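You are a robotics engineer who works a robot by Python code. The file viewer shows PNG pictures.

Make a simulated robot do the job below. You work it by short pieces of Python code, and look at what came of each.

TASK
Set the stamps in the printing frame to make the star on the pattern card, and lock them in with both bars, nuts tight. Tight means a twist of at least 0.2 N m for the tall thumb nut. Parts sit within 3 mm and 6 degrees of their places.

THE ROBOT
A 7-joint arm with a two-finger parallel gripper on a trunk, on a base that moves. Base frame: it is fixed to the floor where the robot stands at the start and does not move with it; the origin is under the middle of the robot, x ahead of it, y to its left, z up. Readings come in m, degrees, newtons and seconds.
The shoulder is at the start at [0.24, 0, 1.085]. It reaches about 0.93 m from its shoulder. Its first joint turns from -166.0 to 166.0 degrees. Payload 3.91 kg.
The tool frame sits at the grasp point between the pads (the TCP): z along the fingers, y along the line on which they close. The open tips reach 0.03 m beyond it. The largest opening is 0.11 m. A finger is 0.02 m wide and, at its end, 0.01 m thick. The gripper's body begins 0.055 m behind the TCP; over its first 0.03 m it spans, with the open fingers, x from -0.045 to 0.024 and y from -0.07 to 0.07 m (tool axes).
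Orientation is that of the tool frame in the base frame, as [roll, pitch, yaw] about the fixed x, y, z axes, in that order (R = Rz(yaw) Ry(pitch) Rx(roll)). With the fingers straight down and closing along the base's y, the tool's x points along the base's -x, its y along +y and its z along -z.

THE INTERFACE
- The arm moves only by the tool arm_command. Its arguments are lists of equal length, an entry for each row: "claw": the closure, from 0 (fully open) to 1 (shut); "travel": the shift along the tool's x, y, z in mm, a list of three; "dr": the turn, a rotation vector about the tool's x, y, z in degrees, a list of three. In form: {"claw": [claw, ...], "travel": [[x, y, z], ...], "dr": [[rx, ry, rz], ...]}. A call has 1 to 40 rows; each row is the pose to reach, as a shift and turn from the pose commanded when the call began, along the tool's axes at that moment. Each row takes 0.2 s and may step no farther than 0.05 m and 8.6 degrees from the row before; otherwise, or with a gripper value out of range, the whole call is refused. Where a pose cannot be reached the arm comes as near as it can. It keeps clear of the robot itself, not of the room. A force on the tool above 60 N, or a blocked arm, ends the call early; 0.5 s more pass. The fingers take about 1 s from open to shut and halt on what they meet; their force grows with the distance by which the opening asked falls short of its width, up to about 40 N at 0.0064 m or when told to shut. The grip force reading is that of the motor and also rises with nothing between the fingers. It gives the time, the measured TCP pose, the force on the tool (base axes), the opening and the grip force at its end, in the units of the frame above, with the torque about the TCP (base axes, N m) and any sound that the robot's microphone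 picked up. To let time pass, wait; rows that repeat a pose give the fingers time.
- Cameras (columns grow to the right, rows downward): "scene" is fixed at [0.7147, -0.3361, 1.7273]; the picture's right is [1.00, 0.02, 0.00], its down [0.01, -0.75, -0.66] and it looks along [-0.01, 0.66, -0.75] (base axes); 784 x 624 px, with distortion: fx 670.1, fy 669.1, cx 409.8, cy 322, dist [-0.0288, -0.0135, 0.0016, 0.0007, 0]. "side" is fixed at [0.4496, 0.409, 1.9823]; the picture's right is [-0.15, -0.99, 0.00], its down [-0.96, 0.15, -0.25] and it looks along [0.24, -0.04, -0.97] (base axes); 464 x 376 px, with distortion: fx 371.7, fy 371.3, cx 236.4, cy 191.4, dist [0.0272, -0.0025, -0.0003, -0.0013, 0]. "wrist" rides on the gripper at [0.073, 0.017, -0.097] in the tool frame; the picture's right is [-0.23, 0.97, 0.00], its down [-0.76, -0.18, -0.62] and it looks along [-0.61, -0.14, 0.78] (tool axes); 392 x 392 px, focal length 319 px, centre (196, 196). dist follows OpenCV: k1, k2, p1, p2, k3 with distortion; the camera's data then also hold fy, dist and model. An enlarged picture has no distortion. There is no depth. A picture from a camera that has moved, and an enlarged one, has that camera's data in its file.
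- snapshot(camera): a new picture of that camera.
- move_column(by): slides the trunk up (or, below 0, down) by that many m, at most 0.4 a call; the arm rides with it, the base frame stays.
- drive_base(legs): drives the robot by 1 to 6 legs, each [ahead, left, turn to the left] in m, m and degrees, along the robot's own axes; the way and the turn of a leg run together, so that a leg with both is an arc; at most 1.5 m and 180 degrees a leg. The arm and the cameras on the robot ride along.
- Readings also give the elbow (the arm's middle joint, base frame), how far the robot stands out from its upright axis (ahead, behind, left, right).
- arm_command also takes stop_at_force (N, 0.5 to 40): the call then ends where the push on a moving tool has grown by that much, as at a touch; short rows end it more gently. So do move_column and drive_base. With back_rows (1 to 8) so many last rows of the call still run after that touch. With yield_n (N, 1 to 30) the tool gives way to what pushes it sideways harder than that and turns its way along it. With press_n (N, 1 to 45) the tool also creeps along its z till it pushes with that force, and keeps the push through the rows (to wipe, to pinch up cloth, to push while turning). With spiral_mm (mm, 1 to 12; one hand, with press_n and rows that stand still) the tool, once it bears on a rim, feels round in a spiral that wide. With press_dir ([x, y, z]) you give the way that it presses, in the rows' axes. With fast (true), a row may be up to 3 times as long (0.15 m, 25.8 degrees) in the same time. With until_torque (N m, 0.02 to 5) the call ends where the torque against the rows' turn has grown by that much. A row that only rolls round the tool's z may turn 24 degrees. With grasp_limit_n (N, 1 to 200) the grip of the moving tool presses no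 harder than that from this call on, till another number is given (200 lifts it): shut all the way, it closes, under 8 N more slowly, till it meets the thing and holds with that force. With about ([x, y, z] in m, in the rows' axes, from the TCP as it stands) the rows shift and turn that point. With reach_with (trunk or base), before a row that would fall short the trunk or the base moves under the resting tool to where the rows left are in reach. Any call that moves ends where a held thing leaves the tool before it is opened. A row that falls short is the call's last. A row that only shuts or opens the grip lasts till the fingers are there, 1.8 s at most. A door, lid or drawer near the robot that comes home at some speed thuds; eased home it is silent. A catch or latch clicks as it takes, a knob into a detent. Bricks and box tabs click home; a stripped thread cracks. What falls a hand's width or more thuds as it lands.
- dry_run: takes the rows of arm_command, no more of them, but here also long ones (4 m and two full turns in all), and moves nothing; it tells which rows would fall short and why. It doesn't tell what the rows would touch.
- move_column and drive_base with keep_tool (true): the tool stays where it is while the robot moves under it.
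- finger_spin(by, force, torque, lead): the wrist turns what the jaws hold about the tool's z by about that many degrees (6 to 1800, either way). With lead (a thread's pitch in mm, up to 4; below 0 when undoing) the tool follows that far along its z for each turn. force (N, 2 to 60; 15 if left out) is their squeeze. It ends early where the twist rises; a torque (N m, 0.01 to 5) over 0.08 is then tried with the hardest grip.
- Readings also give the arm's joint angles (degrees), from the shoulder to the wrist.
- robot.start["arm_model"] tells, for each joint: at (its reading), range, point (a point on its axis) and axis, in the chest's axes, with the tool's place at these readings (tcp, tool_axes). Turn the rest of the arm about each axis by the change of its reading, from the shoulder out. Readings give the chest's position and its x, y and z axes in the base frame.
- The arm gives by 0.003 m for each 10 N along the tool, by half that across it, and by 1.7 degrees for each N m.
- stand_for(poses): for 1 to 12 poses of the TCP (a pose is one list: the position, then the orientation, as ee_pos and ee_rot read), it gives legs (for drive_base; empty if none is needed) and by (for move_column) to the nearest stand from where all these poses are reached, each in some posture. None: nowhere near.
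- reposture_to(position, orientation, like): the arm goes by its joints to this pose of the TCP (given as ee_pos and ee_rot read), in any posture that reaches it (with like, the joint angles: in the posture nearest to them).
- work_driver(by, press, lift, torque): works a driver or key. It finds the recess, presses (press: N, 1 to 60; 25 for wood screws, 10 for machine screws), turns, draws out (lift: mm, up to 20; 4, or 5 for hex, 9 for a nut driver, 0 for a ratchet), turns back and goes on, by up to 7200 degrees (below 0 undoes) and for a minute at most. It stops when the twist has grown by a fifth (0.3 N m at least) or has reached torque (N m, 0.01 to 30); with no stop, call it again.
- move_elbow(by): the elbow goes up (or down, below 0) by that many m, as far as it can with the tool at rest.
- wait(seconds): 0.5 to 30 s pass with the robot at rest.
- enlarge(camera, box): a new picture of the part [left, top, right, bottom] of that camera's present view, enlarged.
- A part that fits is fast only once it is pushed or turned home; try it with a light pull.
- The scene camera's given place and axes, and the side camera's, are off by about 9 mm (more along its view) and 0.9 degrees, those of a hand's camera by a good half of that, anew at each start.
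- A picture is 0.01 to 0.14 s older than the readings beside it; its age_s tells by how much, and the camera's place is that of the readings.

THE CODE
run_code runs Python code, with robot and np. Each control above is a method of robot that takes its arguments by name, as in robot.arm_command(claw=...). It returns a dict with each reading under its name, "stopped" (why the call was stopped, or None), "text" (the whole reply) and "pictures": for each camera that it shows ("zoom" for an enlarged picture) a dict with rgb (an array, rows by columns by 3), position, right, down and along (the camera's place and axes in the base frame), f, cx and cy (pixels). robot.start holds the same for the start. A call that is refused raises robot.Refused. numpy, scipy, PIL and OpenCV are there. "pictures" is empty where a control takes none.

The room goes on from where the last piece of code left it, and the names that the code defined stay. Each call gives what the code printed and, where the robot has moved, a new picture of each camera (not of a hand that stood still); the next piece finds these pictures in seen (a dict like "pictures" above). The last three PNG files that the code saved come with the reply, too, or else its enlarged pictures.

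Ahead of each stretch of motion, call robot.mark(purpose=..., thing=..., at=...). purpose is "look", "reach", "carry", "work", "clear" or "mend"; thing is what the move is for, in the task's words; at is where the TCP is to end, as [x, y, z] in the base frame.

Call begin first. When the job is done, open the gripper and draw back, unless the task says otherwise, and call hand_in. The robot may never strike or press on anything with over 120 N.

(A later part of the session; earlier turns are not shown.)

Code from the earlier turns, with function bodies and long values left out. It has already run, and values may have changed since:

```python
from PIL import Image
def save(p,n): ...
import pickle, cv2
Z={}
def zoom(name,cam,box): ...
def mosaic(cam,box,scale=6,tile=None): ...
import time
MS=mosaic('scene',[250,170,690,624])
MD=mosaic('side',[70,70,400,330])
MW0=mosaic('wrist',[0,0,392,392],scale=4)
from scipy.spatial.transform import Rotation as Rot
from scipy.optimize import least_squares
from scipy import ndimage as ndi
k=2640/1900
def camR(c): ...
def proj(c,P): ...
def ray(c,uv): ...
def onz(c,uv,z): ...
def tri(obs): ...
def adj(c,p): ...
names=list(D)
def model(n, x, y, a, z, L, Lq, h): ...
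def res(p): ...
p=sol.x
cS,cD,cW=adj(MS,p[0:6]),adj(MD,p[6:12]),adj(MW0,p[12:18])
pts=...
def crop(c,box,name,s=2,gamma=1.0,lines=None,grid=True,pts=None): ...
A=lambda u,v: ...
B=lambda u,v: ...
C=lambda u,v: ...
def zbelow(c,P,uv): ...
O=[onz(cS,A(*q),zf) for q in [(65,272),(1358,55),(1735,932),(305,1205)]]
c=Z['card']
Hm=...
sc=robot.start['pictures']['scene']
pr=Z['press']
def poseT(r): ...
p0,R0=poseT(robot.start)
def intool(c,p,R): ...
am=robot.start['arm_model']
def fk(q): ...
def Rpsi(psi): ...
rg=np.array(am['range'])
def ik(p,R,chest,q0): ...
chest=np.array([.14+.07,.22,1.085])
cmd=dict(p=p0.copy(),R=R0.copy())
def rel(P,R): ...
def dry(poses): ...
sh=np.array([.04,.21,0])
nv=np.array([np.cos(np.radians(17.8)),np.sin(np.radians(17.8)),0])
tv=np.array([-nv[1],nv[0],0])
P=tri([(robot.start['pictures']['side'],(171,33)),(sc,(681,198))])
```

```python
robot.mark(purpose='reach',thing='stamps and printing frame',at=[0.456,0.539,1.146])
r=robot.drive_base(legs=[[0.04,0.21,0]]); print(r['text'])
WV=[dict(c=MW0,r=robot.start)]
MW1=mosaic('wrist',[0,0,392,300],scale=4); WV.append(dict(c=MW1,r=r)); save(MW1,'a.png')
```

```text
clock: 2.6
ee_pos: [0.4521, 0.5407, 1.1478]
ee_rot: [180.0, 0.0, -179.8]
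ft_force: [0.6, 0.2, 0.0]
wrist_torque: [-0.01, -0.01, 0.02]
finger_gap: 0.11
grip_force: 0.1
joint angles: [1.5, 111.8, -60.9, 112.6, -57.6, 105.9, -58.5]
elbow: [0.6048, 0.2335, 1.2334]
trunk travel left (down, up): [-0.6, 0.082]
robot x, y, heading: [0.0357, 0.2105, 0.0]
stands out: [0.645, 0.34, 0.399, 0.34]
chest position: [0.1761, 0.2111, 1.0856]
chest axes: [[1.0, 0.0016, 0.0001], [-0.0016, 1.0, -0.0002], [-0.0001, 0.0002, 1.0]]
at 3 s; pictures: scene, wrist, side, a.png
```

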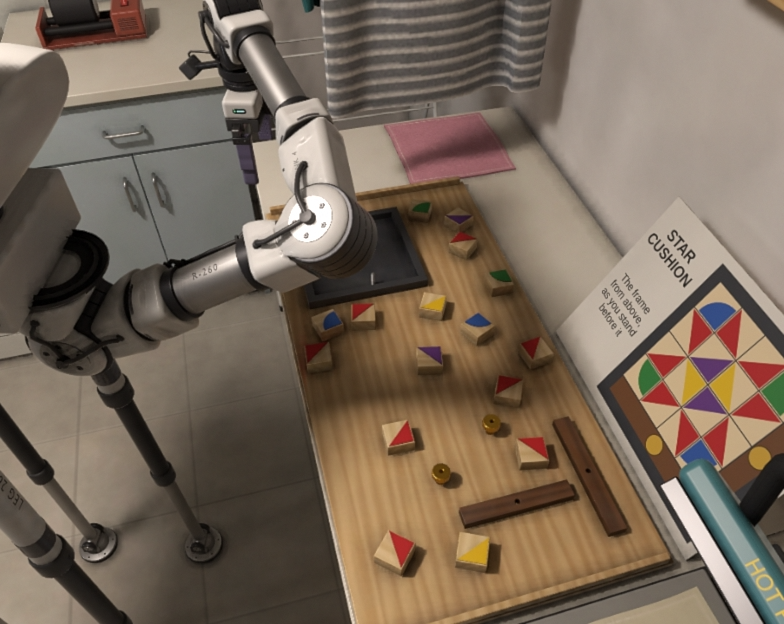

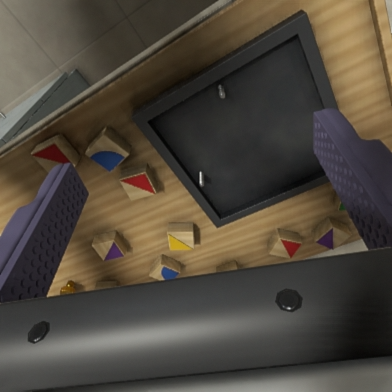

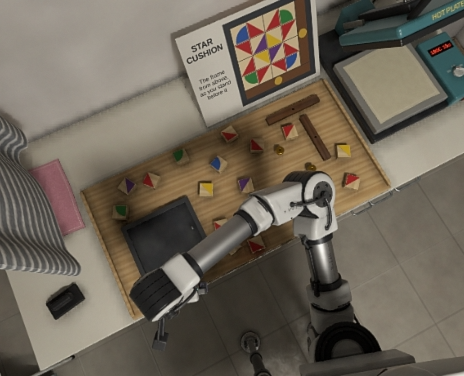

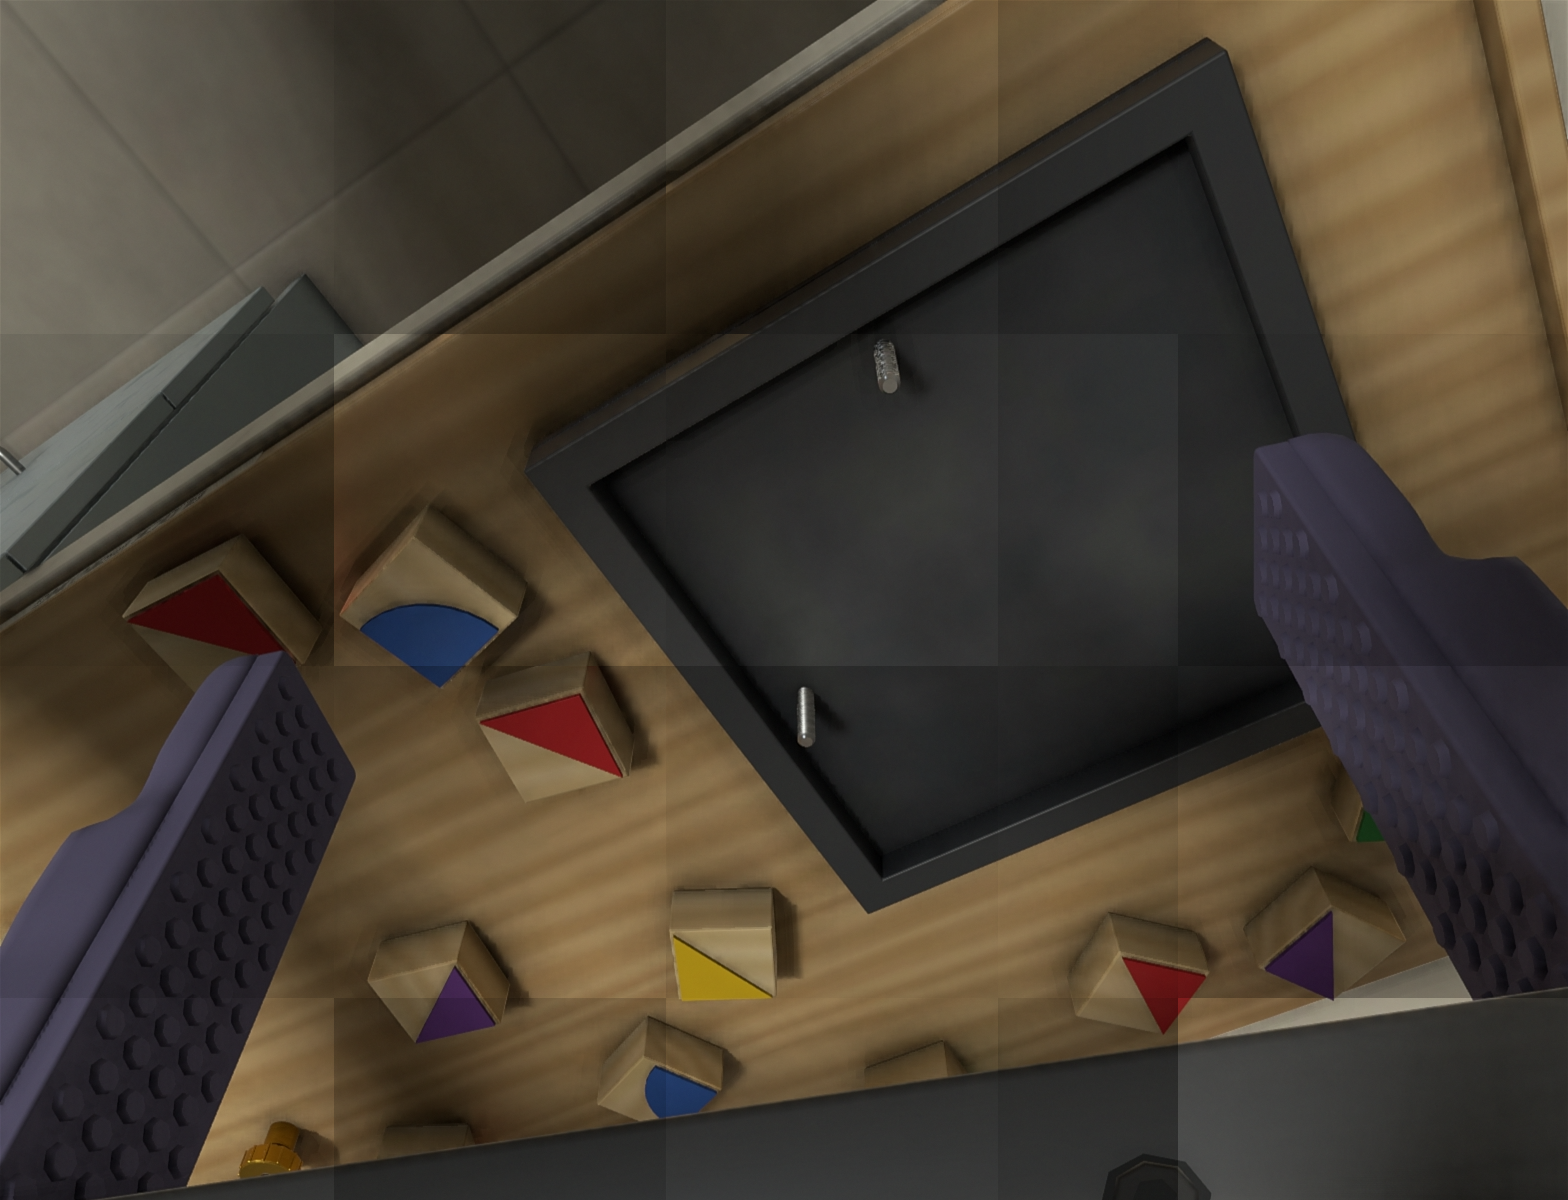

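```python
lib=r'''
def chroma(im,col):
    im=np.asarray(im,np.float32)+2; R,G,B_=im[...,0],im[...,1],im[...,2]; s=R+G+B_
    return {'R':(R-G)/s,'G':(G-R)/s,'B':(B_-R)/s,'P':(B_-G)/s,'Y':(G-B_)/s}[col]
THR={'R':.12,'G':.12,'B':.15,'P':.10,'Y':.10}
def outline(n,G):
    """local pts (x,y) with the coloured corner toward +x+y, and outward normals"""
    h=G['h']; t=np.linspace(.15,.85,8); P=[];N=[]
    if n[0] in 'GB':
        l=G['lq']
        for s in t: P+=[(h,h-s*l),(h-s*l,h)];N+=[(1,0),(0,1)]
        for s in np.linspace(.1,.9,10):
            e=(-np.cos(s*np.pi/2),-np.sin(s*np.pi/2)); P.append((h+l*e[0],h+l*e[1]));N.append(e)
    else:
        l=G['l']
        for s in t: P+=[(h,h-s*l),(h-s*l,h),(h-s*l,h-(1-s)*l)];N+=[(1,0),(0,1),(-.7071,-.7071)]
    return np.array(P),np.array(N)
def rz(a): c,s=np.cos(a),np.sin(a); return np.array([[c,-s],[s,c]])
def world_outline(n,st,z,G,c):
    P,N=outline(n,G); R=rz(st[2]-np.pi/4); P=P@R.T+st[:2]; N=N@R.T
    facing=((c['position'][:2]-P)*N).sum(1)>0
    return np.c_[P,np.where(facing,z-G['rel'],z)],np.c_[N,np.zeros(len(N))]
def imnormals(c,P,N):
    uv=proj(c,P); T_=np.cross(N,[0,0,1.]); t=proj(c,P+T_*1e-3)-uv; t/=np.linalg.norm(t,axis=1,keepdims=True)
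    n=np.c_[-t[:,1],t[:,0]]; s=np.sign(((proj(c,P+N*1e-3)-uv)*n).sum(1)); return uv,n*s[:,None],t
def profiles(c,uv,n,t,rad):
    s=np.arange(-rad-4,rad+4.01,.5); im=c['rgb']; acc=0
    for o in (-2,-1,0,1,2):
        q=uv[:,None]+n[:,None]*s[None,:,None]+t[:,None]*o
        acc=acc+cv2.remap(im,q[...,0].astype(np.float32),q[...,1].astype(np.float32),cv2.INTER_LINEAR).astype(np.float32)
    H,W=im.shape[:2]; ok=(uv[:,0]>rad+8)&(uv[:,0]<W-rad-8)&(uv[:,1]>rad+8)&(uv[:,1]<H-rad-8)
    return s,acc/5,ok
def detect_stamp(n,st,z,G,c,mm=1.5):
    P,N=world_outline(n,st,z,G,c); dep=(P[0]-c['position'])@c['along']
    if dep<.03: return None
    uv,nn,t=imnormals(c,P,N); rad=max(4,int(mm*1e-3*c['f']/dep))
    s,pr,ok=profiles(c,uv,nn,t,rad); m=chroma(pr,n[0]); g=-ndi.gaussian_filter1d(m,2.5,axis=1,order=1)
    idx=[];Q=[]
    lim={'R':.2,'G':.06,'B':.1,'P':.04,'Y':.22}[n[0]]
    for i in np.where(ok)[0]:
        j=8+np.argmax(g[i,8:-8])
        if j<=8 or j>=len(s)-9: continue
        a,b=m[i,j-8:j-4].mean(),m[i,j+5:j+9].mean()
        if a-b<THR[n[0]]*.7 or a<lim: continue
        d=.5*(g[i,j-1]-g[i,j+1])/(g[i,j-1]-2*g[i,j]+g[i,j+1])
        idx.append(i);Q.append(uv[i]+nn[i]*(s[j]+.5*d))
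    if len(idx)<8: return None
    return np.array(idx),np.array(Q),nn[idx]
def frame_edges(F,G,c):
    t=np.linspace(-.88,.88,14);P=[];N=[];kind=[]
    for e in range(4):
        nrm=np.array([np.cos(F[2]+e*np.pi/2),np.sin(F[2]+e*np.pi/2)]);tt=np.array([-nrm[1],nrm[0]])
        for w,sg in ((G['wo'],1),(G['wi'],-1)):
            for s in t: P.append([*(F[:2]+nrm*w+tt*w*s),G['zf']]);N.append([*(sg*nrm),0]);kind.append(sg)
    P=np.array(P);N=np.array(N);kind=np.array(kind)
    facing=((c['position']-P)*N).sum(1)>0
    return P,N,kind,facing
def detect_frame(F,G,c,mm=1.5):
    P,N,kind,facing=frame_edges(F,G,c); dep=(P-c['position'])@c['along']
    if dep.max()<.05: return None
    uv,nn,t=imnormals(c,P,N); rad=max(4,int(mm*1e-3*c['f']/max(.12,np.median(dep))))
    s,pr,ok=profiles(c,uv,nn,t,rad); m=pr.mean(2); g=ndi.gaussian_filter1d(m,2.5,axis=1,order=1); idx=[];Q=[]
    for i in np.where(ok&(dep>.05)&(kind==1)&~facing)[0]:
        j=8+np.argmax(g[i,8:-8])
        if j<=8 or j>=len(s)-9: continue
        a,b=pr[i,j-8:j-4].mean(0),pr[i,j+5:j+9].mean(0)
        if b.mean()-a.mean()<15 or abs(a[0]-a[2])>14 or a[2]-a[1]>8 or b[0]-b[2]<20 or a.mean()>90: continue
        d=.5*(g[i,j-1]-g[i,j+1])/(g[i,j-1]-2*g[i,j]+g[i,j+1]); idx.append(i);Q.append(uv[i]+nn[i]*(s[j]+.5*d))
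    if len(idx)<3: return None
    return np.array(idx),np.array(Q),nn[idx]
def he(c,h):
    R=camR(c); return adj(c,np.r_[R@h[:3],R@h[3:]])
'''
exec(lib)
G=dict(h=.0181,l=.0363,lq=.0311,rel=.0013,z=.8974,zf=.8918,wo=.1069,wi=.0934)
ST={n:p[21+3*i:24+3*i].copy() for i,n in enumerate(names)}
F=np.r_[np.mean(O,0)[:2],np.radians(17.75)]
Rw=camR(MW0); HE=np.r_[Rw.T@p[12:15],Rw.T@p[15:18]]
PS,PD=p[0:6].copy(),p[6:12].copy()
def overlay(c,name,box=None,s=1,stz=None):
    L=[]
    for n in ST:
        zz=(stz or {}).get(n,G['z']); R=rz(ST[n][2]-np.pi/4); h=G['h'];l=G['lq'] if n[0] in 'GB' else G['l']
        Q=[np.r_[R@q+ST[n][:2],zz] for q in np.array([(h-l,h),(h,h),(h,h-l)])]
        if (Q[0]-c['position'])@c['along']>.03: L+=[(Q[0],Q[1]),(Q[1],Q[2])]+([] if n[0] in 'GB' else [(Q[2],Q[0])])
    for w in (G['wo'],G['wi']):
        Q=[np.r_[rz(F[2])@q*w+F[:2],G['zf']] for q in np.array([(1,1),(1,-1),(-1,-1),(-1,1)])]
        for i in range(4):
            for a in np.arange(0,1,.1):
                u=Q[i]+(Q[(i+1)%4]-Q[i])*a; v=Q[i]+(Q[(i+1)%4]-Q[i])*(a+.05)
                if (u-c['position'])@c['along']>.03: L.append((u,v))
    H,W=c['rgb'].shape[:2]
    return crop(c,box or [0,0,W,H],name,s,.75,lines=L)
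overlay(he(MW1,HE),'a.png');
for c in (cS,cD,he(MW0,HE),he(MW1,HE)):
    print({n:(lambda d:0 if d is None else len(d[0]))(detect_stamp(n,ST[n],G['z'],G,c,3)) for n in ST},(lambda d:0 if d is None else len(d[0]))(detect_frame(F,G,c,3)))
```

```text
{'G1': 26, 'P1': 24, 'R1': 24, 'G2': 26, 'B1': 26, 'Y1': 24, 'P2': 24, 'R2': 24, 'R3': 24, 'R4': 24, 'R5': 24, 'Y2': 24, 'R6': 24, 'R7': 24, 'B2': 26, 'R8': 13} 15
{'G1': 26, 'P1': 24, 'R1': 24, 'G2': 26, 'B1': 26, 'Y1': 24, 'P2': 24, 'R2': 24, 'R3': 24, 'R4': 24, 'R5': 24, 'Y2': 24, 'R6': 24, 'R7': 24, 'B2': 26, 'R8': 24} 14
{'G1': 0, 'P1': 0, 'R1': 0, 'G2': 0, 'B1': 0, 'Y1': 24, 'P2': 24, 'R2': 0, 'R3': 0, 'R4': 0, 'R5': 24, 'Y2': 0, 'R6': 0, 'R7': 24, 'B2': 26, 'R8': 24} 0
{'G1': 0, 'P1': 16, 'R1': 19, 'G2': 0, 'B1': 22, 'Y1': 24, 'P2': 24, 'R2': 0, 'R3': 0, 'R4': 0, 'R5': 0, 'Y2': 0, 'R6': 0, 'R7': 24, 'B2': 26, 'R8': 22} 21
at 3 s; pictures: a.png
```

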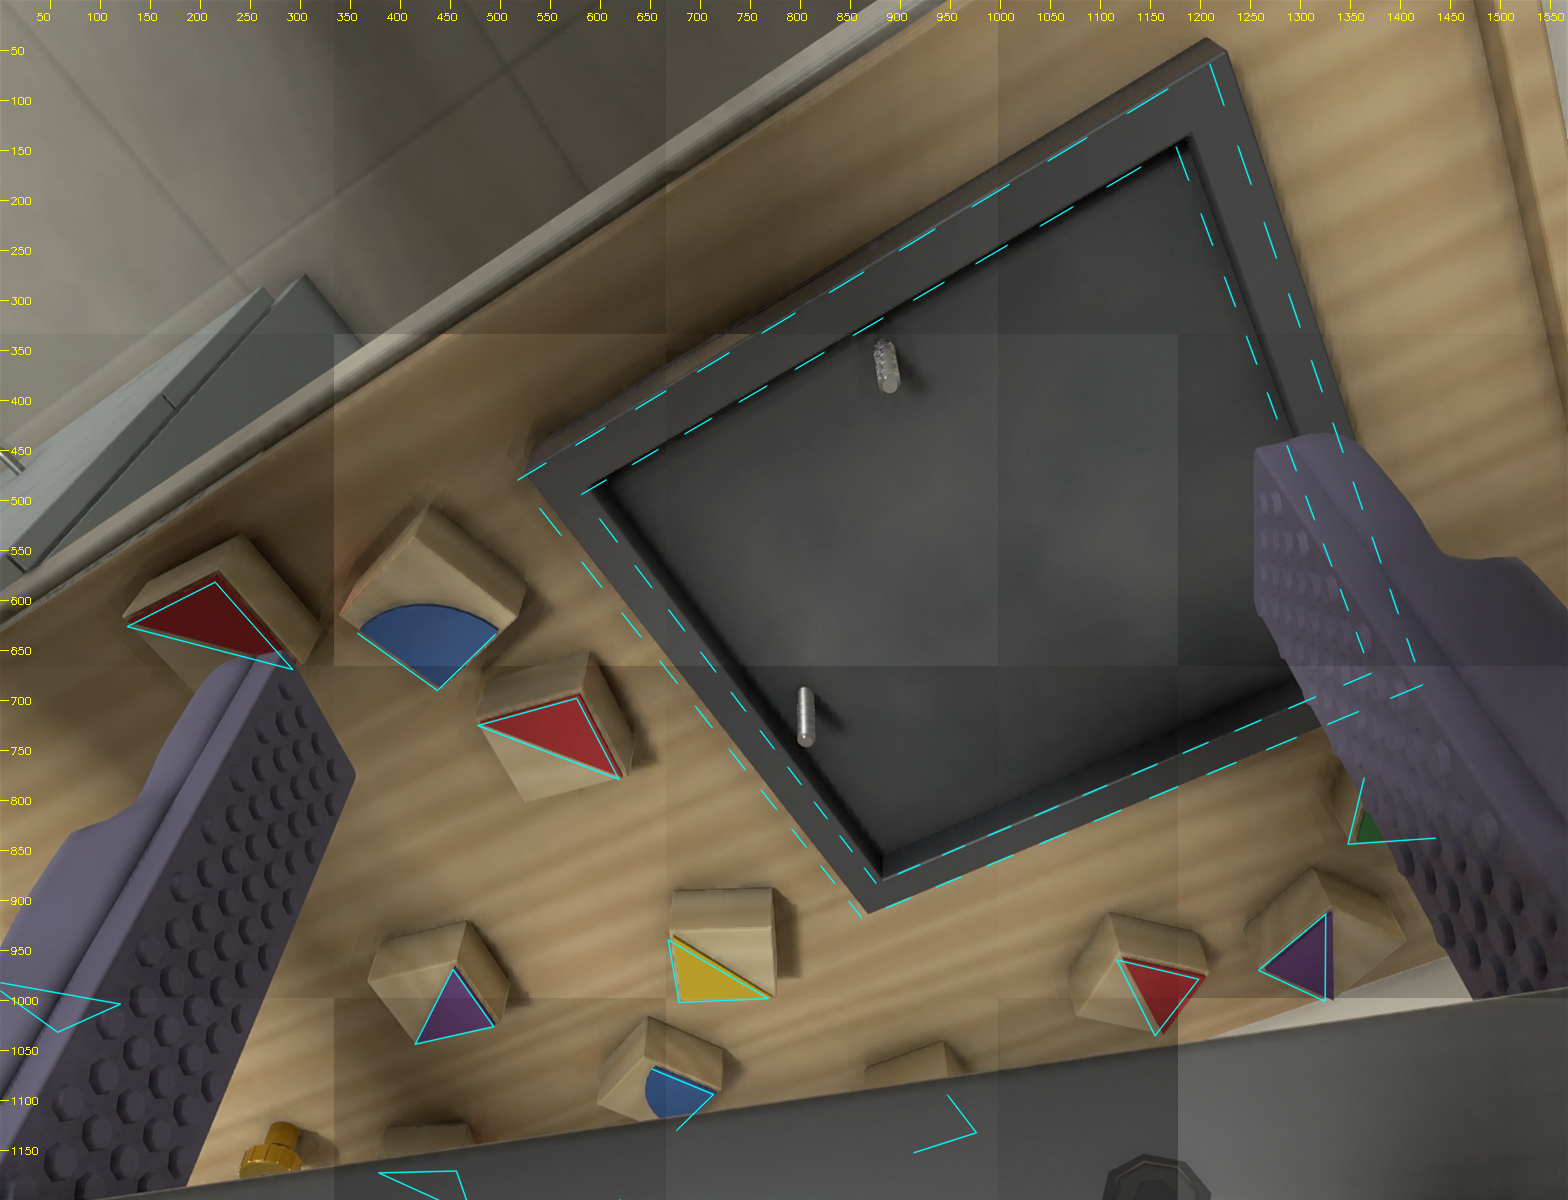

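```python
Dd=lambda u,v:np.array([280+(u-.75)/2.5,720+(v-.75)/2.5])
# corners: (sign along far, sign along left)
cn=dict(fl=(1,1),fr=(1,-1),nr=(-1,-1),nl=(-1,1))
FP={'S':[('wi','nl',A(163,311)),('wi','fl',A(1298,119)),('wi','fr',A(1622,887)),('wi','nr',A(380,1122)),('wo','nl',A(65,272)),('wo','fl',A(1358,55)),('wo','fr',A(1735,932)),('wo','nr',A(305,1205))],
'D':[('wo','fl',Dd(63,570)),('wo','fr',Dd(1055,90)),('wo','nr',Dd(1531,1064)),('wo','nl',Dd(500,1581)),('wi','fl',Dd(150,598)),('wi','fr',Dd(1022,174)),('wi','nr',Dd(1433,1029)),('wi','nl',Dd(539,1485))],
1:[('wo','nr',(527,470)),('wo','nl',(1227,54)),('wo','fr',(869,912)),('wi','nr',(590,486)),('wi','nl',(1194,134)),('wi','fr',(881,880))]}
crop(MW1,[0,620,420,1200],'a.png',2.5,.55); crop(MW1,[1200,400,1568,1020],'b.png',2.5,.55);
for w in WV: w['d']=np.zeros(6); w['skip']=set()
def wcam(w,HE_=None,d=None):
    return adj(he(w['c'],HE if HE_ is None else HE_),w['d'] if d is None else d)
extra_res=lambda HE_,ex:np.zeros(0)
EX=np.zeros(0)
def BA(mm=2,it=2):
    global PS,PD,HE,F,EX
    gk=list(G)
    for _ in range(it):
        cams={'S':adj(MS,PS),'D':adj(MD,PD),**{i:wcam(w) for i,w in enumerate(WV)}}
        ob=[]
        for key,c in cams.items():
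            for n in names:
                if isinstance(key,int) and n in WV[key]['skip']: continue
                d=detect_stamp(n,ST[n],G['z'],G,c,mm)
                if d: ob.append((key,n,d))
            d=detect_frame(F,G,c,mm)
            if d: ob.append((key,'F',d))
        nW=len(WV)
        x0=np.r_[PS,PD,HE,F,[G[a] for a in gk],np.concatenate([ST[n] for n in names]),np.concatenate([w['d'] for w in WV]),EX]
        def unpack(x):
            i=21+len(gk)
            return x[:6],x[6:12],x[12:18],x[18:21],dict(zip(gk,x[21:i])),dict(zip(names,x[i:i+48].reshape(16,3))),x[i+48:i+48+6*nW].reshape(nW,6),x[i+48+6*nW:]
        def f(x):
            ps,pd,h,Ff,g,st,ds,ex=unpack(x)
            cams={'S':adj(MS,ps),'D':adj(MD,pd),**{i:wcam(w,h,ds[i]) for i,w in enumerate(WV)}}; r=[]
            for key,n,(idx,Q,nn) in ob:
                c=cams[key]; P=frame_edges(Ff,g,c)[0] if n=='F' else world_outline(n,st[n],g['z'],g,c)[0]
                e=((proj(c,P[idx])-Q)*nn).sum(1)/1.0; r.append(e/(1+(e/1.5)**2)**.25)
            for key,L in FP.items():
                P=np.array([np.r_[rz(Ff[2])@cn[b]*g[a]+Ff[:2],g['zf']] for a,b,_ in L]); r.append((proj(cams[key],P)-np.array([q for _,_,q in L])).ravel()/1.5)
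            pri=[ps[:3]/.006,ps[3:]/.01,pd[:3]/.006,pd[3:]/.01,h[:3]/.003,h[3:]/.005,(ds[:,:3]/.0007).ravel(),(ds[:,3:]/.0012).ravel(),[(g['h']-g['l']/2)/1e-5],extra_res(h,ex)]
            return np.concatenate(r+pri)
        s=least_squares(f,x0,x_scale='jac',max_nfev=12)
        PS,PD,HE,F,g,st,ds,EX=unpack(s.x); G.update(g); ST.update({n:v.copy() for n,v in st.items()})
        for w,d in zip(WV,ds): w['d']=d.copy()
    print('rms',np.sqrt(np.mean(s.fun**2)).round(3),'HE',HE,'F',F[:2],np.degrees(F[2]),{a:round(float(b)*1000,2) for a,b in G.items()},'EX',EX)
    print('PS',PS,'PD',PD); print(np.array([np.r_[w['d'][:3]*1000,np.degrees(w['d'][3:])] for w in WV]).round(2))
    return s
t=time.time(); s=BA(3.5,1); s=BA(1.5,1); print(time.time()-t)
```

```text
rms 0.355 HE [ 0.0014 -0.0013 -0.0003 -0.0079  0.0027 -0.0033] F [0.5948 0.584 ] 17.95954723844321 {'h': 18.46, 'l': 36.91, 'lq': 31.2, 'rel': 1.2, 'z': 895.53, 'zf': 888.4, 'wo': 107.88, 'wi': 94.29} EX []
PS [ 0.0021 -0.0085  0.0036  0.0072 -0.0144  0.018 ] PD [ 0.0014  0.0019 -0.0013 -0.0036  0.0023 -0.0012]
[[-0.62  0.68  0.27  0.   -0.04 -0.03]
 [ 0.57 -0.59 -0.3  -0.01  0.01  0.05]]
rms 0.336 HE [ 0.0014 -0.0015 -0.0002 -0.008   0.003  -0.0032] F [0.5949 0.5842] 17.958847463811363 {'h': 18.46, 'l': 36.92, 'lq': 31.22, 'rel': 1.21, 'z': 895.35, 'zf': 888.19, 'wo': 107.96, 'wi': 94.33} EX []
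PS [ 0.0022 -0.0086  0.0038  0.0072 -0.0144  0.018 ] PD [ 0.0017  0.002  -0.0009 -0.0035  0.0026 -0.0013]
[[-0.63  0.72  0.28 -0.   -0.03 -0.03]
 [ 0.58 -0.62 -0.32 -0.    0.01  0.05]]
32.03101348876953
at 3 s; pictures: a.png, b.png
```

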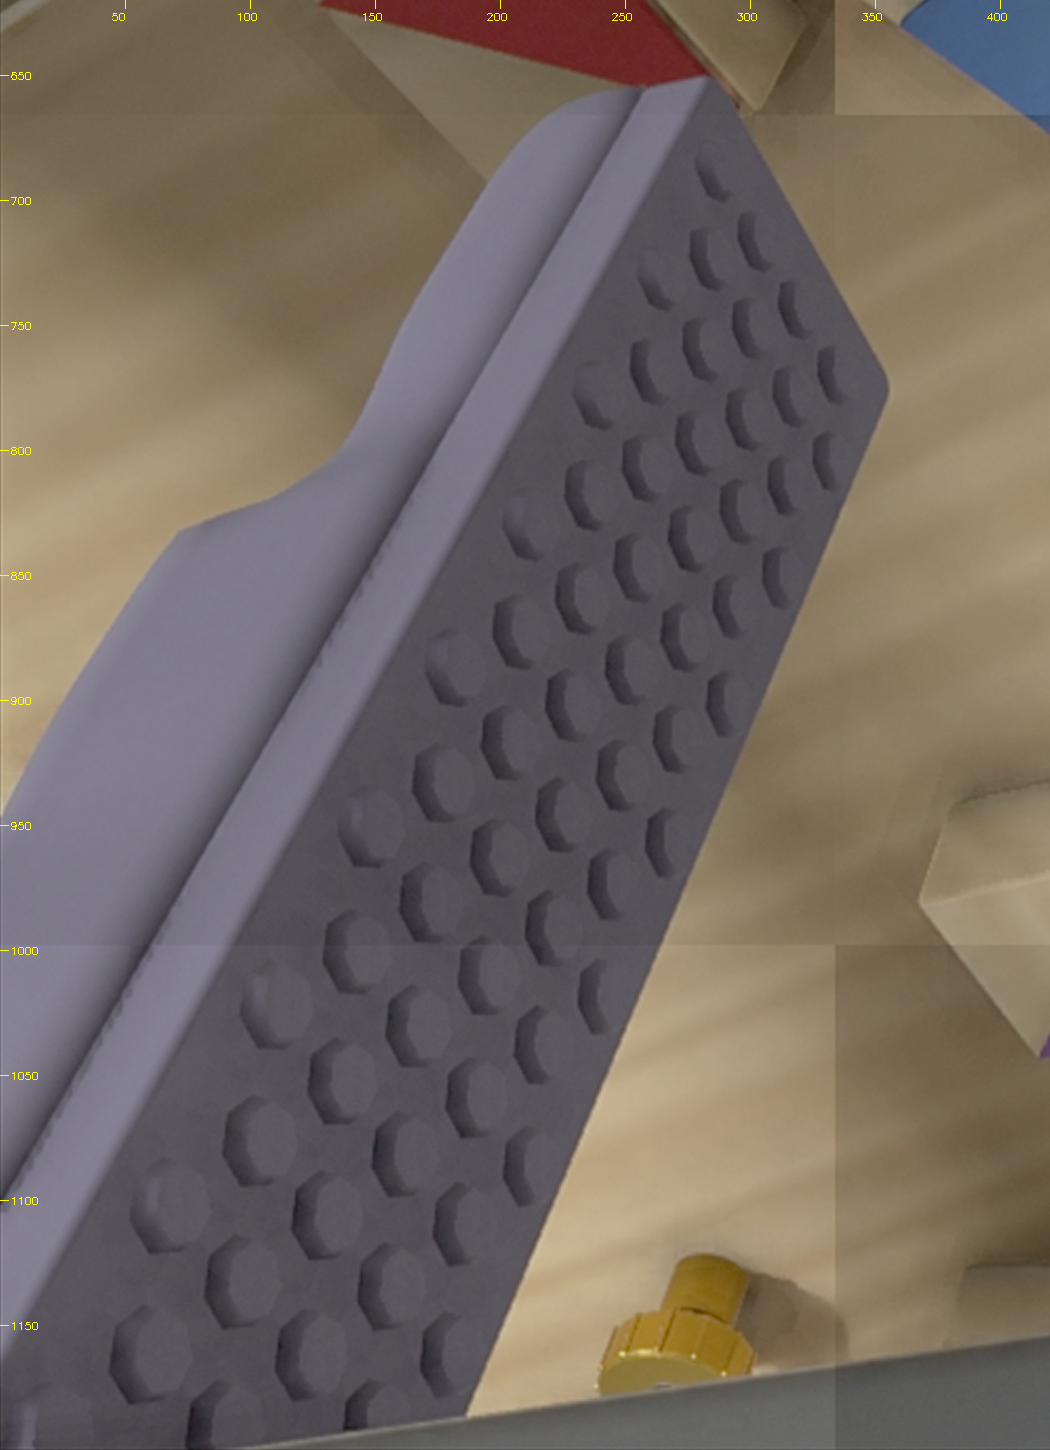

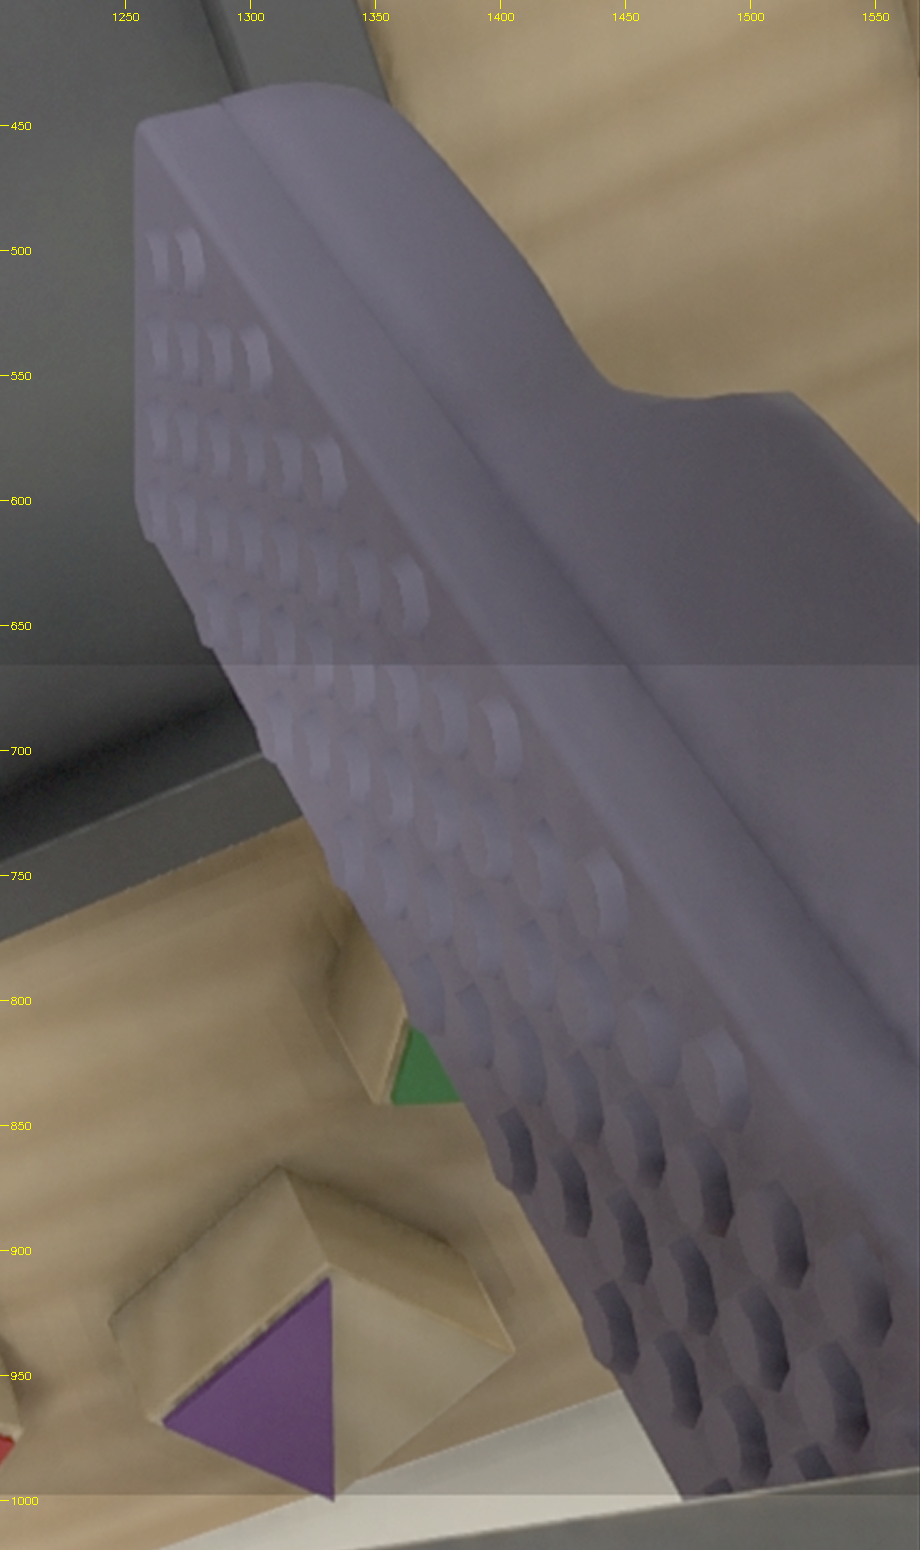

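```python
La=lambda u,v:np.array([(u-.75)/2.5,620+(v-.75)/2.5]); Lb=lambda u,v:np.array([1200+(u-.75)/2.5,400+(v-.75)/2.5])
# nominal camera in the tool frame, mean of the readings
def camtool_nom():
    L=[intool(w['c'],*poseT(w['r'])) for w in WV]
    R=Rot.from_matrix([camR(c) for c in L]).mean().as_matrix()
    return dict(position=np.mean([c['position'] for c in L],0),right=R[:,0],down=R[:,1],along=R[:,2],f=MW1['f'],cx=MW1['cx'],cy=MW1['cy'])
for w in WV: print(intool(w['c'],*poseT(w['r']))['position'],intool(w['c'],*poseT(w['r']))['along'])
CT=camtool_nom()
FC=[(La(712,76),1,-1),(La(893,384),-1,-1),(Lb(134,123),1,1),(Lb(135,514),-1,1)]
FL=[(La(0,1365),1,-1),(La(466,1416),-1,-1),(Lb(690,950),1,1),(Lb(580,1315),-1,1)]
def ptsfing(h,ex):
    c=he(CT,h); out=[]
    for uv,sx,sy in FC+FL:
        d=ray(c,uv); out.append(c['position']+d*(sy*(.055+ex[1])-c['position'][1])/d[1])
    return np.array(out)
print(ptsfing(HE,[0,0])*1000)
def extra_res(h,ex):
    w,e,zt,tp=ex; P=ptsfing(h,ex); sx=np.array([a[1] for a in FC+FL])
    return np.r_[(P[:4,0]-sx[:4]*w)/.00015,(P[:4,2]-zt)/.0002,(P[4:,0]-sx[4:]*(w+tp*(zt-P[4:,2])))/.0004,(e-.0003)/.0004,(zt-.03)/.0007,(w-.01)/.001,tp/.02]
EX=np.array([.01,.0003,.03,0.])
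s=BA(1.5,1); print(ptsfing(HE,EX)*1000)
```

```text
[ 0.0721  0.017  -0.0978] [-0.6076 -0.1412  0.7816]
[ 0.0729  0.0193 -0.0958] [-0.6083 -0.143   0.7807]
[[  6.9216 -55.      29.1455]
 [-12.3554 -55.      29.69  ]
 [  6.859   55.      29.6296]
 [-12.3896  55.      29.3506]
 [  6.9791 -55.     -40.4544]
 [-12.3844 -55.     -29.7292]
 [  6.918   55.     -25.5396]
 [-12.0195  55.     -21.829 ]]
rms 0.341 HE [ 0.0009 -0.0038 -0.0019 -0.0078  0.0025 -0.0025] F [0.5922 0.5842] 17.914330777189328 {'h': 18.47, 'l': 36.93, 'lq': 31.23, 'rel': 1.21, 'z': 895.02, 'zf': 887.85, 'wo': 108.02, 'wi': 94.37} EX [ 0.0097  0.0002  0.03   -0.0007]
PS [-0.0012 -0.0092  0.0037  0.0073 -0.0143  0.0173] PD [-0.0009  0.002  -0.0006 -0.0035  0.0029 -0.002 ]
[[-0.67  0.68  0.29 -0.01 -0.04 -0.03]
 [ 0.7  -0.59 -0.33 -0.    0.    0.05]]
[[  9.6864 -55.1886  29.7651]
 [ -9.6456 -55.1886  30.2865]
 [  9.6175  55.1886  30.0765]
 [ -9.7207  55.1886  29.8608]
 [  9.7337 -55.1886 -40.1052]
 [ -9.6831 -55.1886 -29.3504]
 [  9.6646  55.1886 -25.2279]
 [ -9.3607  55.1886 -21.4695]]
at 3 s; pictures: none, as the robot has not moved
```

```python
import itertools
cS,cD=adj(MS,PS),adj(MD,PD)
def heights():
    zf=G['zf']+.0003
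    O=[onz(cS,A(*q),zf) for q in [(65,272),(1358,55),(1735,932),(305,1205)]]
    I=[onz(cS,A(*q),zf) for q in [(163,311),(1298,119),(1622,887),(380,1122)]]
    print('wall',zf,'floor',zbelow(cS,I[1],A(1297,181))[0],'board',zbelow(cS,O[3],A(316,1292))[0],zbelow(cS,O[2],A(1732,1018))[0])
    for a,b in [(A(1738,138),A(1735,247)),(B(1166,654),B(1137,746)),(B(1492,630),B(1466,727))]:
        P=onz(cS,a,G['z']-G['rel']); print('stamp bottom',zbelow(cS,P,b)[0])
    T={n:tri([(cD,a),(cS,np.array(b)*k)]) for n,(a,b) in pts.items()}
    for n in T: print(n,T[n])
    return T
T=heights()
for n in names: print(n,ST[n][:2],np.degrees(ST[n][2]).round(1))
FA=np.degrees(F[2])
cd=dict(TL=45,TR=-45,BR=-135,BL=135)
PAT=[['B BR','R BL','R BR','G BL'],['R TR','P BR','Y BL','R TL'],['R BR','Y TR','P TL','R BL'],['G TR','R TL','R TR','B TL']]
cells=[(r_,c_) for r_ in range(4) for c_ in range(4)]
def rect(c,a,hx,hy): return np.array([rz(a)@q+c for q in np.array([(hx,hy),(-hx,hy),(-hx,-hy),(hx,-hy)])])
def pdist(P,Q):
    d=1e9
    for U,V in ((P,Q),(Q,P)):
        for q in U: d=min(d,-cv2.pointPolygonTest((V*1000).astype(np.float32),tuple(map(float,q*1000)),True))
    return d
def fingers(c,psi,gap):
    a=np.radians(psi); return [rect(c+rz(a)@np.array([0,s*(gap/2+.005)]),a,.01,.005) for s in (1,-1)]
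obst={n:rect(ST[n][:2],ST[n][2]-np.pi/4,.0203,.0203) for n in names}; obst['F']=rect(F[:2],F[2],G['wo'],G['wo'])
for n in ('nut1','nut2'): obst[n]=rect(T[n][:2],0,.013,.013)
for n in names:
    o=[]
    for dpsi in (45,135):
        psi=np.degrees(ST[n][2])+dpsi
        o.append((round(psi%180),min((round(pdist(f_,Q),1),m) for m,Q in obst.items() if m!=n for f_ in fingers(ST[n][:2],psi,.052))))
    print(n,o)
```

```text
wall 0.8881531443857223 floor 0.8751065898485807 board 0.8697837437557412 0.8699894821217664
stamp bottom 0.8708883734210224
stamp bottom 0.8719640631676071
stamp bottom 0.8714696405274505
o_fl [0.6617 0.7188 0.8884]
o_fr [0.7273 0.514  0.8885]
o_nr [0.5228 0.4476 0.8883]
o_nl [0.4565 0.6538 0.8871]
i_fl [0.6523 0.702  0.8879]
i_fr [0.7104 0.5215 0.8897]
i_nr [0.5314 0.465  0.8887]
i_nl [0.4738 0.6444 0.8881]
studN [0.5148 0.5576 0.9025]
studR [0.6286 0.5101 0.9021]
nut1 [0.8273 0.2115 0.8965]
nut2 [0.753  0.1253 0.8965]
h1 [0.963  0.1418 0.8839]
h2 [0.8587 0.0905 0.8834]
G1 [0.709  0.7169] -54.0
P1 [0.7857 0.6899] -87.0
R1 [0.793  0.6159] 105.4
G2 [0.8559 0.5177] 62.5
B1 [0.8137 0.4051] 87.7
Y1 [0.7378 0.4543] -55.5
P2 [0.7338 0.3332] 50.0
R2 [0.9075 0.358 ] 161.5
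R3 [0.8577 0.2773] 124.8
R4 [0.8849 0.1678] 51.6
R5 [0.6902 0.1864] -28.9
Y2 [0.7951 0.0161] -53.0
R6 [0.6938 0.0112] 20.3
R7 [0.6194 0.4241] 140.3
B2 [0.5608 0.4029] -13.6
R8 [0.5537 0.3318] 148.5
G1 [(171, (18.8, 'F')), (81, (7.4, 'F'))]
P1 [(138, (20.8, 'R1')), (48, (23.0, 'R1'))]
R1 [(150, (17.2, 'P1')), (60, (26.6, 'P1'))]
G2 [(107, (64.3, 'B1')), (17, (52.5, 'R1'))]
B1 [(133, (43.0, 'P2')), (43, (28.4, 'Y1'))]
Y1 [(170, (24.0, 'F')), (80, (32.4, 'B1'))]
P2 [(95, (52.6, 'B1')), (5, (57.4, 'B1'))]
R2 [(27, (43.3, 'R3')), (117, (38.4, 'R3'))]
R3 [(170, (19.1, 'nut1')), (80, (47.6, 'nut1'))]
R4 [(97, (26.0, 'nut1')), (7, (30.5, 'nut1'))]
R5 [(16, (34.3, 'nut2')), (106, (50.1, 'nut2'))]
Y2 [(172, (63.9, 'nut2')), (82, (38.3, 'R6'))]
R6 [(65, (41.9, 'Y2')), (155, (59.3, 'Y2'))]
R7 [(5, (15.4, 'F')), (95, (4.0, 'B2'))]
B2 [(31, (10.9, 'R8')), (121, (3.3, 'R7'))]
R8 [(14, (6.0, 'B2')), (104, (35.2, 'B2'))]
at 3 s; pictures: none, as the robot has not moved
```

```python
def FRAME():
    far=np.array([np.cos(F[2]),np.sin(F[2])]); left=np.array([-far[1],far[0]])
    return F[:2]+(far+left)*G['wi'],-left,-far
def uvw(u,v):
    o,U,V=FRAME(); return o+U*u/1000+V*v/1000
def toUV(P):
    o,U,V=FRAME(); d=np.asarray(P)[...,:2]-o; return np.stack([d@U,d@V],-1)*1000
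wrap=lambda a:(a+180)%360-180
chest=np.array(r['chest position'])
q7={n:ik(np.r_[ST[n][:2],.92],Rpsi(180),chest,np.array(am['at']))[0][6] for n in names}
def allowed(rc):
    r_,c_=rc
    if rc==(0,0): return [FA,FA+90,FA+180]
    if r_==0 or rc in((1,3),(2,3)): return [FA+90]
    if c_==0 or rc==(3,2): return [FA,FA+180]
    return [FA,FA+90,FA+180]
clear={}
def clr(n,psi,present):
    key=(n,round(psi)%180)
    if key not in clear: clear[key]={m:min(pdist(f_,Q) for f_ in fingers(ST[n][:2],psi,.052)) for m,Q in obst.items() if m!=n}
    return min(v for m,v in clear[key].items() if m in present or m not in names)
states={(frozenset(),180.):(0,[])}
for rc in cells:
    col,cor=PAT[rc[0]][rc[1]].split(); tgt=FA+cd[cor]; P=uvw(20+40*rc[1],20+40*rc[0]); new={}
    for (used,psi0),(cost,pl) in states.items():
        for n in names:
            if n[0]!=col or n in used: continue
            dist=np.linalg.norm(ST[n][:2]-P); tm=dist/.25+.6
            for pp in allowed(rc):
                d0=wrap(tgt-np.degrees(ST[n][2]))
                for d in (d0,d0-360*np.sign(d0)):
                    pk=pp-d
                    if abs(q7[n]-(pk-180))>158 or abs(d)>215: continue
                    if n in('R2','G2','P1') and np.cos(np.radians(pk-FA))>.3 and n=='R2': continue
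                    if clr(n,pk,set(names)-used)<6.5: continue
                    cst=cost+max(tm,abs(pk-psi0)/38)+max(tm,abs(d)/38)+.004*(abs(pk-psi0)+abs(d))
                    key=(used|{n},round(pp,1))
                    if key not in new or cst<new[key][0]: new[key]=(cst,pl+[(rc,n,pk,pp)])
    states=new
best=min(states.values(),key=lambda a:a[0]); print(best[0]); PLAN=best[1]
for a in PLAN: print(a[0],a[1],round(a[2]),round(a[3]),'q7',round(q7[a[1]]-(a[2]-180)))
```

```text
74.5153207059873
(0, 0) B2 211 108 q7 -110
(0, 1) R1 60 108 q7 8
(0, 2) R5 196 108 q7 -139
(0, 3) G2 17 108 q7 41
(1, 0) R4 97 18 q7 -63
(1, 1) P1 48 18 q7 15
(1, 2) Y2 -8 198 q7 33
(1, 3) R3 170 108 q7 -122
(2, 0) R2 117 198 q7 -72
(2, 1) Y1 170 198 q7 -92
(2, 2) P2 95 108 q7 -25
(2, 3) R7 95 108 q7 -2
(3, 0) G1 171 198 q7 -93
(3, 1) R8 194 108 q7 -99
(3, 2) R6 65 18 q7 -35
(3, 3) B1 43 18 q7 20
at 3 s; pictures: none, as the robot has not moved
```

```python
def tcp_from_cam(c):
    ct=he(CT,HE); R=camR(c)@camR(ct).T; return c['position']-R@ct['position'],R
def psi_of(R): return np.degrees(np.arctan2(R[1,0],R[0,0]))
def tilt_of(R): return np.degrees(R[:2,2])
pt,Rt=tcp_from_cam(wcam(WV[1])); print(pt,psi_of(Rt),tilt_of(Rt))
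cmd=dict(p=pt.copy(),R=Rpsi(180.15),psi=180.15,gap=.11)
WV[1]['cmd']=(cmd['p'].copy(),cmd['R'].copy())
claw=lambda g:float(np.clip(1-g/.11,0,1))
LOG=[]
def send(rows,**kw):
    """rows: (p,R,gap,psi)"""
    assert len(rows)<=40,len(rows)
    tr=[rel(np.array(a[0]),a[1]) for a in rows]
    r=robot.arm_command(claw=[claw(a[2]) for a in rows],travel=[a for a,b in tr],dr=[b for a,b in tr],**kw)
    a=rows[-1]; cmd.update(p=np.array(a[0],float),R=a[1],gap=a[2],psi=a[3])
    LOG.append((dict(cmd),{k_:v for k_,v in r.items() if k_!='pictures'}))
    pm,Rm=poseT(r)
    print('t',r['clock'],'stopped',r['stopped'],'meas-cmd',((pm-cmd['p'])*1000).round(1),'rot',np.degrees(Rot.from_matrix(Rm@cmd['R'].T).as_rotvec()).round(1),'F',r['ft_force'],'gap',r['finger_gap'],r['grip_force'],'q',r['joint angles'],'el',r['elbow'])
    extra=[l for l in r['text'].split('\n') if l.split(':')[0] not in ('clock','ee_pos','ee_rot','ft_force','wrist_torque','finger_gap','grip_force','joint angles','elbow','trunk travel left (down, up)','robot x, y, heading','stands out','chest position','chest axes')]
    if extra: print('  >>',extra)
    return r
def ss(t): t=np.clip(t,0,1); return t*t*(3-2*t)
def trap(t,a=.25):
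    t=np.clip(t,0,1); v=1/(1-a)
    return np.where(t<a,v*t*t/(2*a),np.where(t>1-a,1-v*(1-t)**2/(2*a),v*(t-a/2)))
def row(p,psi,gap,tilt=None):
    R=Rpsi(psi)
    if tilt is not None: R=Rot.from_rotvec(tilt).as_matrix()@R
    return (np.array(p,float),R,gap,psi)
def cur(): return (cmd['p'].copy(),cmd['R'].copy(),cmd['gap'],cmd['psi'])
def transfer(a,p1,psi1,gap1,zs,up=2,down=2,vmax=.044,wmax=8.2):
    """from row a over the height zs to p1; up/down: rows of purely vertical travel at the ends"""
    p0_,R0_,g0,psi0=a; p1=np.array(p1,float); tl=Rot.from_matrix(R0_@Rpsi(psi0).T).as_rotvec()
    for n in range(3,45):
        N=n+up+down; rows=[]
        nu=up+2 if up else N; nd=down+2
        for i in range(1,N+1):
            s=float(trap((i-up)/n,min(.5,2.2/n)))
            if up: z=p0_[2]+(zs-p0_[2])*ss(i/nu)+(p1[2]-zs)*ss((i-(N-nd))/nd)
            else: z=p0_[2]+(zs-p0_[2])*ss(i/(N-down))+(p1[2]-zs)*ss((i-(N-nd))/nd)
            rows.append(row(np.r_[p0_[:2]+(p1[:2]-p0_[:2])*s,z],psi0+(psi1-psi0)*s,g0+(gap1-g0)*float(ss((i-up)/min(n,4))),tl*(1-s)))
        al=[a]+rows
        if all(np.linalg.norm(u[0]-v[0])<=vmax and np.degrees(Rot.from_matrix(u[1].T@v[1]).magnitude())<=wmax for u,v in zip(al,al[1:])): return rows
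def line(a,p1,n,gap=None,ease=True):
    return [(a[0]+(np.array(p1)-a[0])*(float(ss(i/n)) if ease else i/n),a[1],a[2] if gap is None else gap,a[3]) for i in range(1,n+1)]
def grip_psi(n,approx):
    a=np.degrees(ST[n][2])+45; return approx+((a-approx+45)%90-45)
ps=grip_psi('B2',211); tgt=np.r_[ST['B2'][:2],.949]
rows=transfer(cur(),tgt,ps,.052,.949,up=0,down=1); print(len(rows))
robot.mark(purpose='reach',thing='blue stamp',at=[*ST['B2'][:2].round(4),.917])
r=send(rows)
def addview(r,skip=(),scale=4,box=(0,0,392,300)):
    m=mosaic('wrist',list(box),scale=scale); w=dict(c=m,r={k_:v for k_,v in r.items() if k_!='pictures'},d=np.zeros(6),skip=set(skip),cmd=(cmd['p'].copy(),cmd['R'].copy())); return w
w=addview(r); WV.append(w); overlay(wcam(w),'a.png');
```

```text
[0.4524 0.5412 1.1465] -179.80311129793864 [ 0.0379 -0.0284]
10
t 4.7 stopped None meas-cmd [0.4 0.2 0.7] rot [0.1 0.2 0.2] F [-0.1, 0.1, 0.0] gap 0.0522 0.1 q [32.7, 91.1, -78.5, 133.5, -81.1, 97.4, -110.0] el [0.6021, 0.0478, 1.0992]
  >> ["joints allow a turn about the tool's z of: [290.0, -60.0]"]
at 5 s; pictures: scene, wrist, side, a.png
```

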